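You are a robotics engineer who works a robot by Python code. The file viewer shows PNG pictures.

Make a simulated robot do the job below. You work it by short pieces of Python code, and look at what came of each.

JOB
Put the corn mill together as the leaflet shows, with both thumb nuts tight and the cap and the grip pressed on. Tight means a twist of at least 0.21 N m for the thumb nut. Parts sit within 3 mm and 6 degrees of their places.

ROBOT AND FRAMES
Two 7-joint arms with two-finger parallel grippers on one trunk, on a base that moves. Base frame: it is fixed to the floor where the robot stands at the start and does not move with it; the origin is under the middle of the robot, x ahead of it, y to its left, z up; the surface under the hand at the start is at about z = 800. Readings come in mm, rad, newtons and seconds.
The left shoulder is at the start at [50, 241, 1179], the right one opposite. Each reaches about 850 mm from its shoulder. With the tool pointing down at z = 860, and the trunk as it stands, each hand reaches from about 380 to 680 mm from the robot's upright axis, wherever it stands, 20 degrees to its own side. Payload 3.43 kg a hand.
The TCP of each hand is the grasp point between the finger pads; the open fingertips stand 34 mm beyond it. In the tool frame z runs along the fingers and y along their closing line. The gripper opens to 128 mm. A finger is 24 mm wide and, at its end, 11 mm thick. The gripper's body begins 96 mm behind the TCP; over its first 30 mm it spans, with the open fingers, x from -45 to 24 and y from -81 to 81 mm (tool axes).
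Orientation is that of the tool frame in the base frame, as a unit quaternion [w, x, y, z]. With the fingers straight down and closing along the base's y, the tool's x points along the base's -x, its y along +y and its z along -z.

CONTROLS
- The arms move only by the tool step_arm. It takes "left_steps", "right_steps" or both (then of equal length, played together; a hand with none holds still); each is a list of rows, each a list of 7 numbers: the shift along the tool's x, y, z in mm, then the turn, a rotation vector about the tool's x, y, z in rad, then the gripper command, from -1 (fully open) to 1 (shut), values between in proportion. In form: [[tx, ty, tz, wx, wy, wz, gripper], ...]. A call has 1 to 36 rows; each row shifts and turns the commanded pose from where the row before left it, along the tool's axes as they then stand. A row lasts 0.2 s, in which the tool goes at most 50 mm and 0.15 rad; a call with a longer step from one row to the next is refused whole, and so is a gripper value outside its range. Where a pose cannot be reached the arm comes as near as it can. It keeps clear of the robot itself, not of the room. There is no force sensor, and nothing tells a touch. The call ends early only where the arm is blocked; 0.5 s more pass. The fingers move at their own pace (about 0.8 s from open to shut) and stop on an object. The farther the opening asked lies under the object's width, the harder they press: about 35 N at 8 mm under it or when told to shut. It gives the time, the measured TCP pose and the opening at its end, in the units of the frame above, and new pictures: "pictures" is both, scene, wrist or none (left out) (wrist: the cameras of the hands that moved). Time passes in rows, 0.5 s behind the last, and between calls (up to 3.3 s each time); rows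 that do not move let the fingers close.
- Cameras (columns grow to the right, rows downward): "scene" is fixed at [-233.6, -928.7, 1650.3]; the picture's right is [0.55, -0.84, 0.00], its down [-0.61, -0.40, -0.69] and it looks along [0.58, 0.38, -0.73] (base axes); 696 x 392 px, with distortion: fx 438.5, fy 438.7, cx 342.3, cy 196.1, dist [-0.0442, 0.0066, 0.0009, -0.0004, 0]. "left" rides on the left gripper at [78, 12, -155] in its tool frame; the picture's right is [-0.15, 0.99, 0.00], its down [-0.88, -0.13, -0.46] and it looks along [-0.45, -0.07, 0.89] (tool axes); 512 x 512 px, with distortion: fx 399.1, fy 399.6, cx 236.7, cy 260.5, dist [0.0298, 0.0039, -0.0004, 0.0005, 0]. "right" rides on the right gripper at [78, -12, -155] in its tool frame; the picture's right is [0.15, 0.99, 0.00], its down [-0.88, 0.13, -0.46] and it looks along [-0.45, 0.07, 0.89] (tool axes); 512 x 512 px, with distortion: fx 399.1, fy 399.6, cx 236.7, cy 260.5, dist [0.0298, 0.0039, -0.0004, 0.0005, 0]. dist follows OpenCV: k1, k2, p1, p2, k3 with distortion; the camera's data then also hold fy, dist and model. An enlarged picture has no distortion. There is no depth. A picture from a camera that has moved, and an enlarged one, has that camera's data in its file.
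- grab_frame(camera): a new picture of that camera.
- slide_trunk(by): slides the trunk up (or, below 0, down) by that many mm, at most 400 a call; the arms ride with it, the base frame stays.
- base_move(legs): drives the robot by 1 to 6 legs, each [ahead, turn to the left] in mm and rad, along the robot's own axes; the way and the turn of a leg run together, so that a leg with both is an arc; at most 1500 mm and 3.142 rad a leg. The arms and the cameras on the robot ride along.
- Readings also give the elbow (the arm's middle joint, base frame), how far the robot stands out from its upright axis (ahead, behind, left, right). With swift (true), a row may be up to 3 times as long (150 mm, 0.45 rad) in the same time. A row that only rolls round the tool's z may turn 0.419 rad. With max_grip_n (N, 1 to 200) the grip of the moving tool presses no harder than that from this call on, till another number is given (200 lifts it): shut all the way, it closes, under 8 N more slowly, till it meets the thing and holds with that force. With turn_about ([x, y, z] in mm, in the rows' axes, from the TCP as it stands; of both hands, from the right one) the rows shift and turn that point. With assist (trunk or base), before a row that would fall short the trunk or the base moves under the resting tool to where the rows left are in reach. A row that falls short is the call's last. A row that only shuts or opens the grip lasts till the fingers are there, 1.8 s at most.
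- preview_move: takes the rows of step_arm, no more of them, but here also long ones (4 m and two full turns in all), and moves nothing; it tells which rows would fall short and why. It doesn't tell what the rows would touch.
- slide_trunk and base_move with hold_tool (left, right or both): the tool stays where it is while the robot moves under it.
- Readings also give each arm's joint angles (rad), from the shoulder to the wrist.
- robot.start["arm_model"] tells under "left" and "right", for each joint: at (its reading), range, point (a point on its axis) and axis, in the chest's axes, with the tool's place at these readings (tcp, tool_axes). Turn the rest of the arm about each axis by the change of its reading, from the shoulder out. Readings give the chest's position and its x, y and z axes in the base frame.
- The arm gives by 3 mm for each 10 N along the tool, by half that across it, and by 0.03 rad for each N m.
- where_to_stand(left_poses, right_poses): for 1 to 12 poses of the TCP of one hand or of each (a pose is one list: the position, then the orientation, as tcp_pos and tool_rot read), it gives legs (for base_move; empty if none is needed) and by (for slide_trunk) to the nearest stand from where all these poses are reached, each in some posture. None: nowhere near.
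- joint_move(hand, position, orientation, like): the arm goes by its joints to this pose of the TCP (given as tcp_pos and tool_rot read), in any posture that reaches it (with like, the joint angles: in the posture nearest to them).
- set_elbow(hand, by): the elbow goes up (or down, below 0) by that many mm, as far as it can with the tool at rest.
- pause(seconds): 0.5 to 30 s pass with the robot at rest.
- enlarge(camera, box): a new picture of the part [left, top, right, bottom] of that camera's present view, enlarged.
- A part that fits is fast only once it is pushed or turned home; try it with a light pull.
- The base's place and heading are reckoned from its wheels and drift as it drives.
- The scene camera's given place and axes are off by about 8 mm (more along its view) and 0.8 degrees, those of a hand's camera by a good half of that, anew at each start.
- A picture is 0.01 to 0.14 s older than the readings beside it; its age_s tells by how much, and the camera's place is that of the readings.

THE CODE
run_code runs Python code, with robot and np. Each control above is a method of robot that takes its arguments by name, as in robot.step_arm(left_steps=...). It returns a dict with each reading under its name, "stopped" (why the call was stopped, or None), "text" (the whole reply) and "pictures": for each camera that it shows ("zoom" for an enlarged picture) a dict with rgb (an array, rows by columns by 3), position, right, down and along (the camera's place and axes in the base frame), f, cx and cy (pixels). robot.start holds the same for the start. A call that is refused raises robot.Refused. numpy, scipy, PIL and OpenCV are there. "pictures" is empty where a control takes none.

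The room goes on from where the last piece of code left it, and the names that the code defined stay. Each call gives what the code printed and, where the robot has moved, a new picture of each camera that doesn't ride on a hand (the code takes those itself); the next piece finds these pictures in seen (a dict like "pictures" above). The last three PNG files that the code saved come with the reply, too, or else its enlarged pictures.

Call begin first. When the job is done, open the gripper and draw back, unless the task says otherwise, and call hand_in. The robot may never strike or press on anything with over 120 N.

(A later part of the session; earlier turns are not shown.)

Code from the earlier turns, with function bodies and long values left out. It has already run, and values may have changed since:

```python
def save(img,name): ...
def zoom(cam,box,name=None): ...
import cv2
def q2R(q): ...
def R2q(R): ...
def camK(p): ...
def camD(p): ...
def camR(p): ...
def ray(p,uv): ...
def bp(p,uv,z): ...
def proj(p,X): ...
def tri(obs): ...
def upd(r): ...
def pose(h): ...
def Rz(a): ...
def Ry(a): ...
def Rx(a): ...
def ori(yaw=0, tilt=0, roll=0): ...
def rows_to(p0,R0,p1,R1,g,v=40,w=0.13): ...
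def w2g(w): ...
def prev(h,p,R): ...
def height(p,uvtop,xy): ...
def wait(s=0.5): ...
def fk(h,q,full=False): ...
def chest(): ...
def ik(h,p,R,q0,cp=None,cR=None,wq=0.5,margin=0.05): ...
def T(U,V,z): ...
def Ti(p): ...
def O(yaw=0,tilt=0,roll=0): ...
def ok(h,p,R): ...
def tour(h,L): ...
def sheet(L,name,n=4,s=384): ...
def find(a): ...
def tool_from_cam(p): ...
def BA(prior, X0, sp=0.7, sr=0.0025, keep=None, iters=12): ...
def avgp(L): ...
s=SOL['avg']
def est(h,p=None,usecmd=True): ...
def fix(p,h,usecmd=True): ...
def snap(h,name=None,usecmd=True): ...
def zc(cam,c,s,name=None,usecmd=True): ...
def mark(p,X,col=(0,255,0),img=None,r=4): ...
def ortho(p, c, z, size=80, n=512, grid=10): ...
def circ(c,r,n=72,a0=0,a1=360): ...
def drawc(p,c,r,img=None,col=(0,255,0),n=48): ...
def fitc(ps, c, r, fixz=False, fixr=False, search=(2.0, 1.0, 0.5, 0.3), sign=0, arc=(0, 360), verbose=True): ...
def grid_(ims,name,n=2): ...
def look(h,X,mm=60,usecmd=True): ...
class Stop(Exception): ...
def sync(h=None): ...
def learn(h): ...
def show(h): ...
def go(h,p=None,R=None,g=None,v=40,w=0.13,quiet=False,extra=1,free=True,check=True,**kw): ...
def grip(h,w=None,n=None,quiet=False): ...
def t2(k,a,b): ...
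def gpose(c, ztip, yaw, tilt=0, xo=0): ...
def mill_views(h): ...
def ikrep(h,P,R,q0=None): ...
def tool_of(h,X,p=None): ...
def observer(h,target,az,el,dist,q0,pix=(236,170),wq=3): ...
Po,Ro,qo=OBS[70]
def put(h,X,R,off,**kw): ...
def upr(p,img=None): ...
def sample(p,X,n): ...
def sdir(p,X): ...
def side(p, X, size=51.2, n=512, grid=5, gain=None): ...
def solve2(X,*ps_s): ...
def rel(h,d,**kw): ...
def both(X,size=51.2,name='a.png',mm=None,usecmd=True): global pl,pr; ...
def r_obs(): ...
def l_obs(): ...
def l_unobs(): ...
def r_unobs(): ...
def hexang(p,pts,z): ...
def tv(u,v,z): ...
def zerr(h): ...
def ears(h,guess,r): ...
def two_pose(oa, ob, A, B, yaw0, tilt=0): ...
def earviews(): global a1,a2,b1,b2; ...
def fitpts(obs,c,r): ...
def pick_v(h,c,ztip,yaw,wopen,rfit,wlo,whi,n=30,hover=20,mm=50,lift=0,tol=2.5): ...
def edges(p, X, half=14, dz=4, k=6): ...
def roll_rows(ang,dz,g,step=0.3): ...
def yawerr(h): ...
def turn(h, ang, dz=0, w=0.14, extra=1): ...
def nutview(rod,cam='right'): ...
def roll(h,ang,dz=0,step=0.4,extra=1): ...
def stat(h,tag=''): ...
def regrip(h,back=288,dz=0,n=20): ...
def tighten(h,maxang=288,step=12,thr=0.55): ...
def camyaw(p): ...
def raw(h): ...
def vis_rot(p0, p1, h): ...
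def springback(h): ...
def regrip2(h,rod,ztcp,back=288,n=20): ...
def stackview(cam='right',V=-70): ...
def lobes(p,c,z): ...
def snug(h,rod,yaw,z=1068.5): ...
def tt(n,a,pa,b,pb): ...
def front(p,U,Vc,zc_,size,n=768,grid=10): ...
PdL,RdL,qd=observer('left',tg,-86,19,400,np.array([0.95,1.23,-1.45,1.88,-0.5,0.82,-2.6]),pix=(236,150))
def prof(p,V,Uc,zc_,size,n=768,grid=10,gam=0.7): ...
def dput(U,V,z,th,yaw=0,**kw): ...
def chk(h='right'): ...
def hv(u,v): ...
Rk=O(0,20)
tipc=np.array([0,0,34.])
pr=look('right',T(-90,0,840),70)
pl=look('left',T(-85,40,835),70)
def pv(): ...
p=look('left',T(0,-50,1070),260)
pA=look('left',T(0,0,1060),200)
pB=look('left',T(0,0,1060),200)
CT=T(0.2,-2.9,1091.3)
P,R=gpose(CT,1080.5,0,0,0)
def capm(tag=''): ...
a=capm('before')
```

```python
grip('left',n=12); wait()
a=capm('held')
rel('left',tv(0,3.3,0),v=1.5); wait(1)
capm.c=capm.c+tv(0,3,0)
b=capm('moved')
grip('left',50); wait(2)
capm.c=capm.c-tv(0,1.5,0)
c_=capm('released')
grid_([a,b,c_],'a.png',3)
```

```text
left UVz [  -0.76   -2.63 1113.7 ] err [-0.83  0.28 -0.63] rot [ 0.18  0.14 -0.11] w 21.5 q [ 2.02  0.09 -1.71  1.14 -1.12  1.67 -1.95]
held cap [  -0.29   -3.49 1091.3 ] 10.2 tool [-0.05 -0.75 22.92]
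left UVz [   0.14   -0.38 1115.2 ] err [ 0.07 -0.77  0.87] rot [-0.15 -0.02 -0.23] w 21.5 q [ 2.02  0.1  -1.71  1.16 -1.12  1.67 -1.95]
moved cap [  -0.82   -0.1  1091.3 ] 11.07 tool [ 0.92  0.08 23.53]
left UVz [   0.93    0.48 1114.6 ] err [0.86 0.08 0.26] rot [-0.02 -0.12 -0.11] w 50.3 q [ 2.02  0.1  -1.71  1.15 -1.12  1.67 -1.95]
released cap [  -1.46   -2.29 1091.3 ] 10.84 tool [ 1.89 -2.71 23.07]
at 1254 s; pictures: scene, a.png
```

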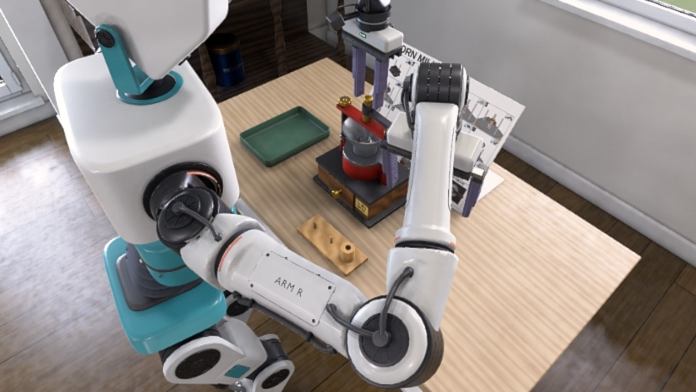

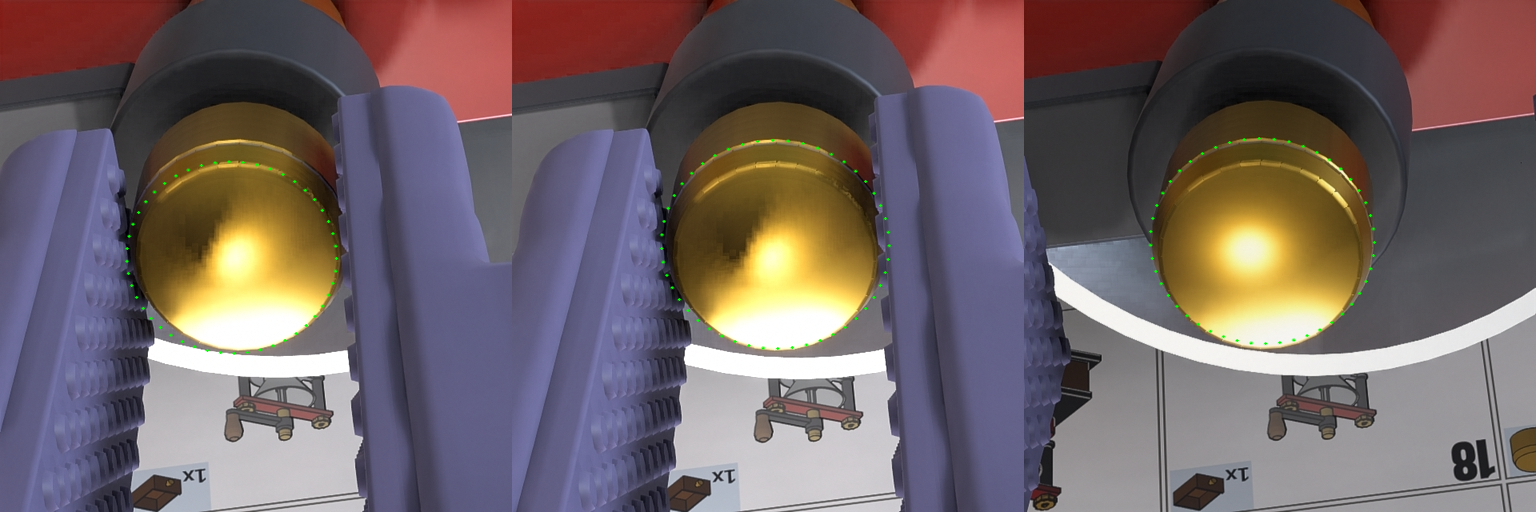

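```python
rel('left',[0,0,70],v=20,free=True,quiet=True)
go('left',T(-110,40,1180),O(-20,10),g=-1,quiet=True)
go('left',T(-120,200,1150),O(-35,25),quiet=True)
go('right',T(-130,-290,1140),O(40,30),quiet=True)
wait()
pl=look('left',T(0,0,960),380); pr=look('right',T(0,0,960),380)
s=zc('scene',(365,165),150)
grid_([upr(pl),upr(pr),cv2.resize(s['rgb'],(512,512))],'a.png',3)
```

```text
Traceback (most recent call last):
  File "code189", line 4, in <module>
    go('right',T(-130,-290,1140),O(40,30),quiet=True)
    ~~^^^^^^^^^^^^^^^^^^^^^^^^^^^^^^^^^^^^^^^^^^^^^^^
  File "code25", line 18, in go
    if not t.startswith('every row'): raise Stop('not moved: '+t)
                                      ^^^^^^^^^^^^^^^^^^^^^^^^^^^
Stop: not moved: right hand would fall short: row 3, 4 (row 3: joint 7 at its end (1 is at the shoulder); short by 4.0 mm and 0.087 rad; another posture of the arm reaches the last pose; with assist the robot looks for a place from which the rows are in reach)
at 1258 s; pictures: scene
```

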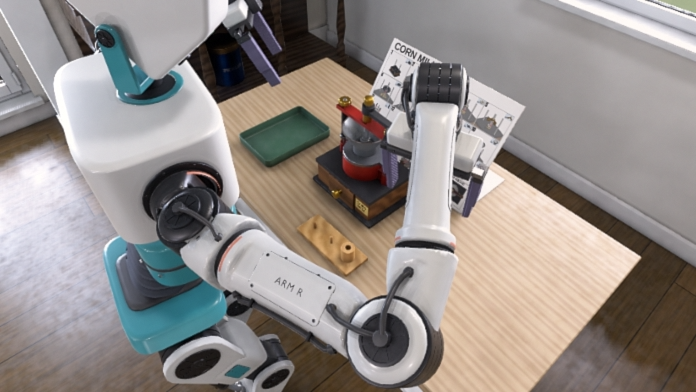

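```python
go('right',T(-100,-230,1140),O(20,20),quiet=True)
go('right',Po+tv(-15,-60,90),Ro,quiet=True)
go('right',Po+tv(-15,-60,0),Ro,v=25); wait()
pl=look('left',T(0,0,960),380); pr=look('right',T(0,-40,1040),220)
s=zc('scene',(365,165),150)
grid_([upr(pl),side(pr,T(0,-55,1050),180,grid=0),cv2.resize(s['rgb'],(512,512))],'a.png',3)
pr=look('right',T(0,-55,1065),110)
save(side(pr,T(0,-55,1070),102.4,1024,grid=0),'b.png')
```

```text
right UVz [ -66.38 -291.85 1055.1 ] err [-0.88  0.2   1.55] rot [ 0.14 -0.23 -0.29] w 128.1 q [ 1.22  1.14 -1.32  1.19 -0.3   1.56 -2.83]
at 1264 s; pictures: scene, a.png, b.png
```

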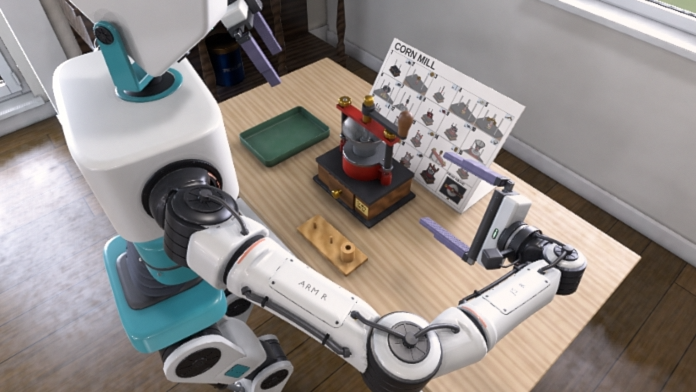

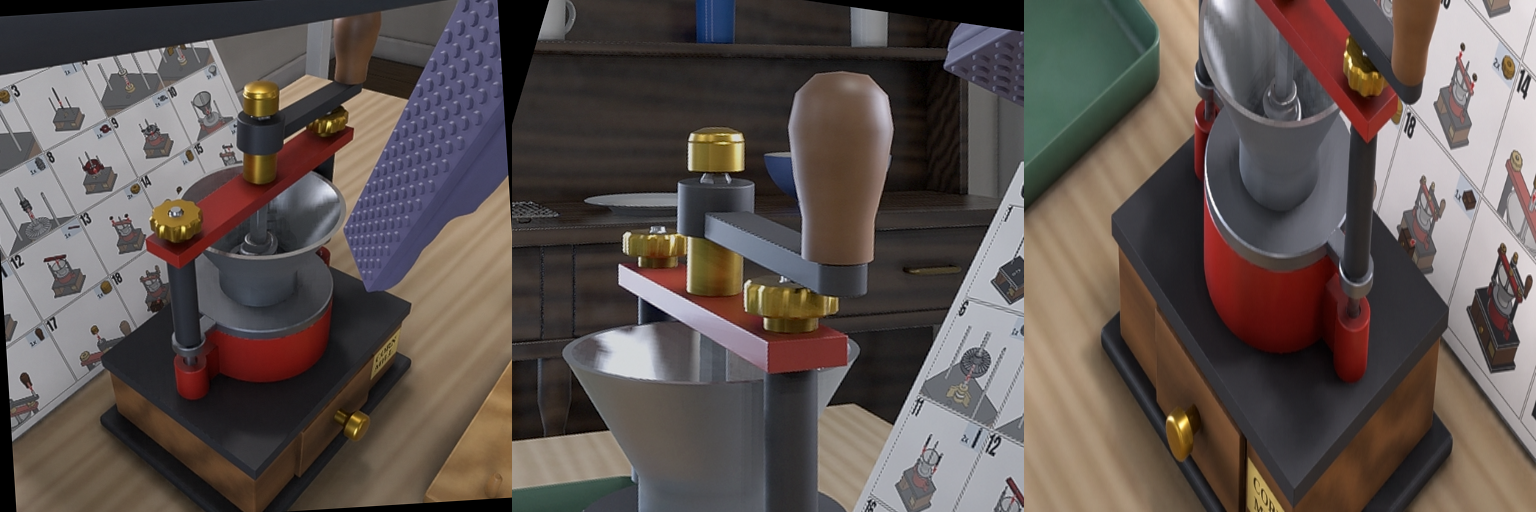

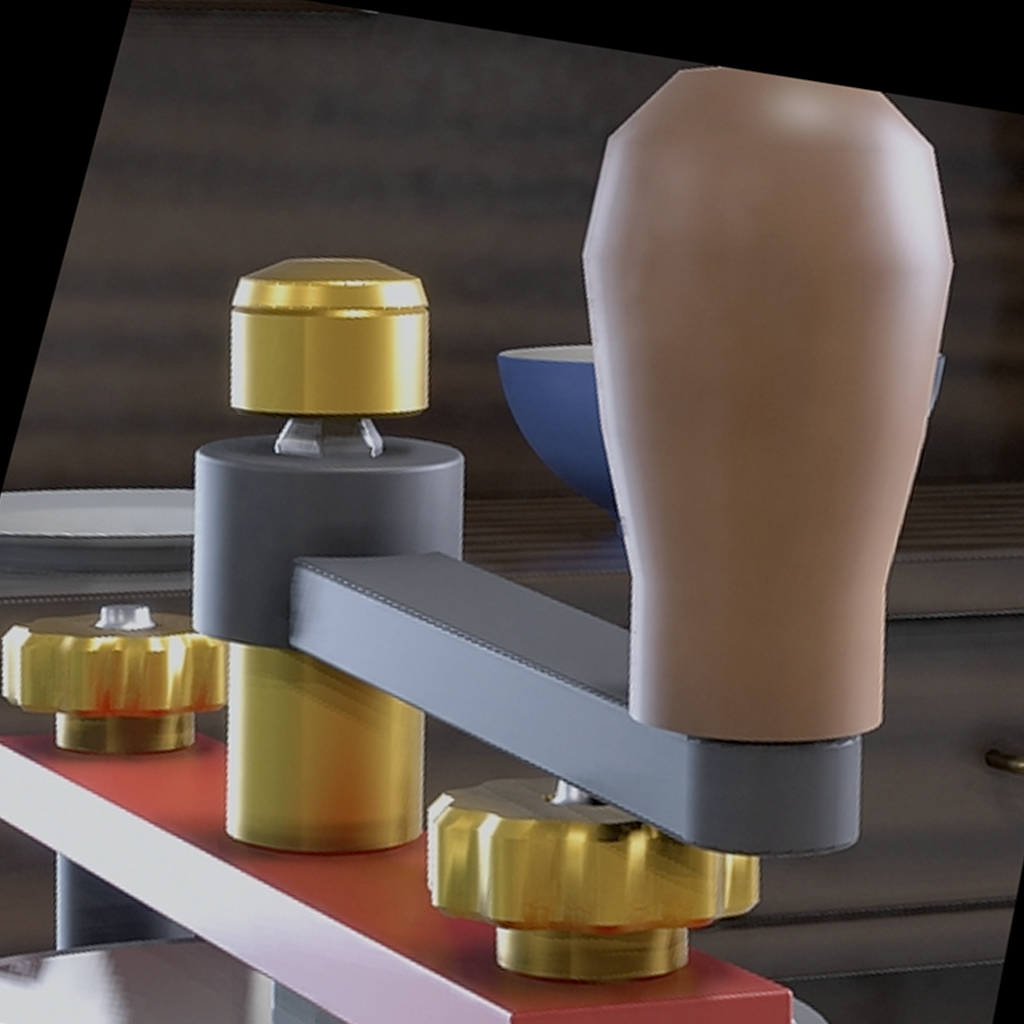

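```python
rel('right',tv(-20,-40,50),v=25,free=True)
wait(3)
show('left'); show('right')
```

```text
right UVz [ -84.87 -331.13 1103.4 ] err [ 0.76  0.89 -0.38] rot [-0.1  -0.14 -0.1 ] w 128.1 q [ 1.3   1.2  -1.27  1.14 -0.31  1.69 -2.74]
left UVz [-121.87  200.2  1150.5 ] err [-1.81 -0.    0.35] rot [0.12 0.19 0.09] w 127.8 q [ 2.17  1.08 -1.44  2.34 -1.23  1.55 -2.27]
right UVz [ -84.96 -330.85 1103.  ] err [ 0.56  1.04 -0.72] rot [ 0.08 -0.26 -0.11] w 128.1 q [ 1.29  1.2  -1.27  1.14 -0.31  1.69 -2.74]
at 1268 s; pictures: scene
```

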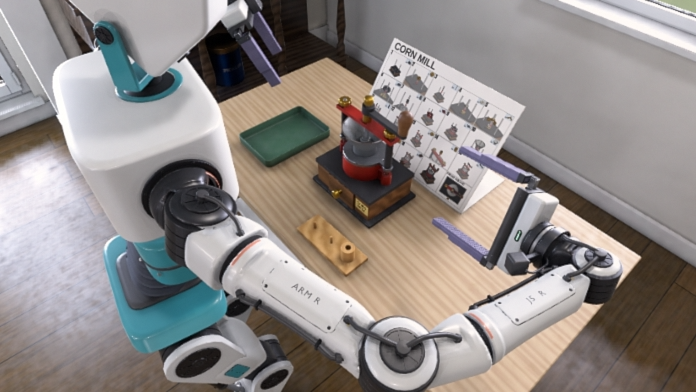

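Request:
hand_in()

```text
Handed in.
```

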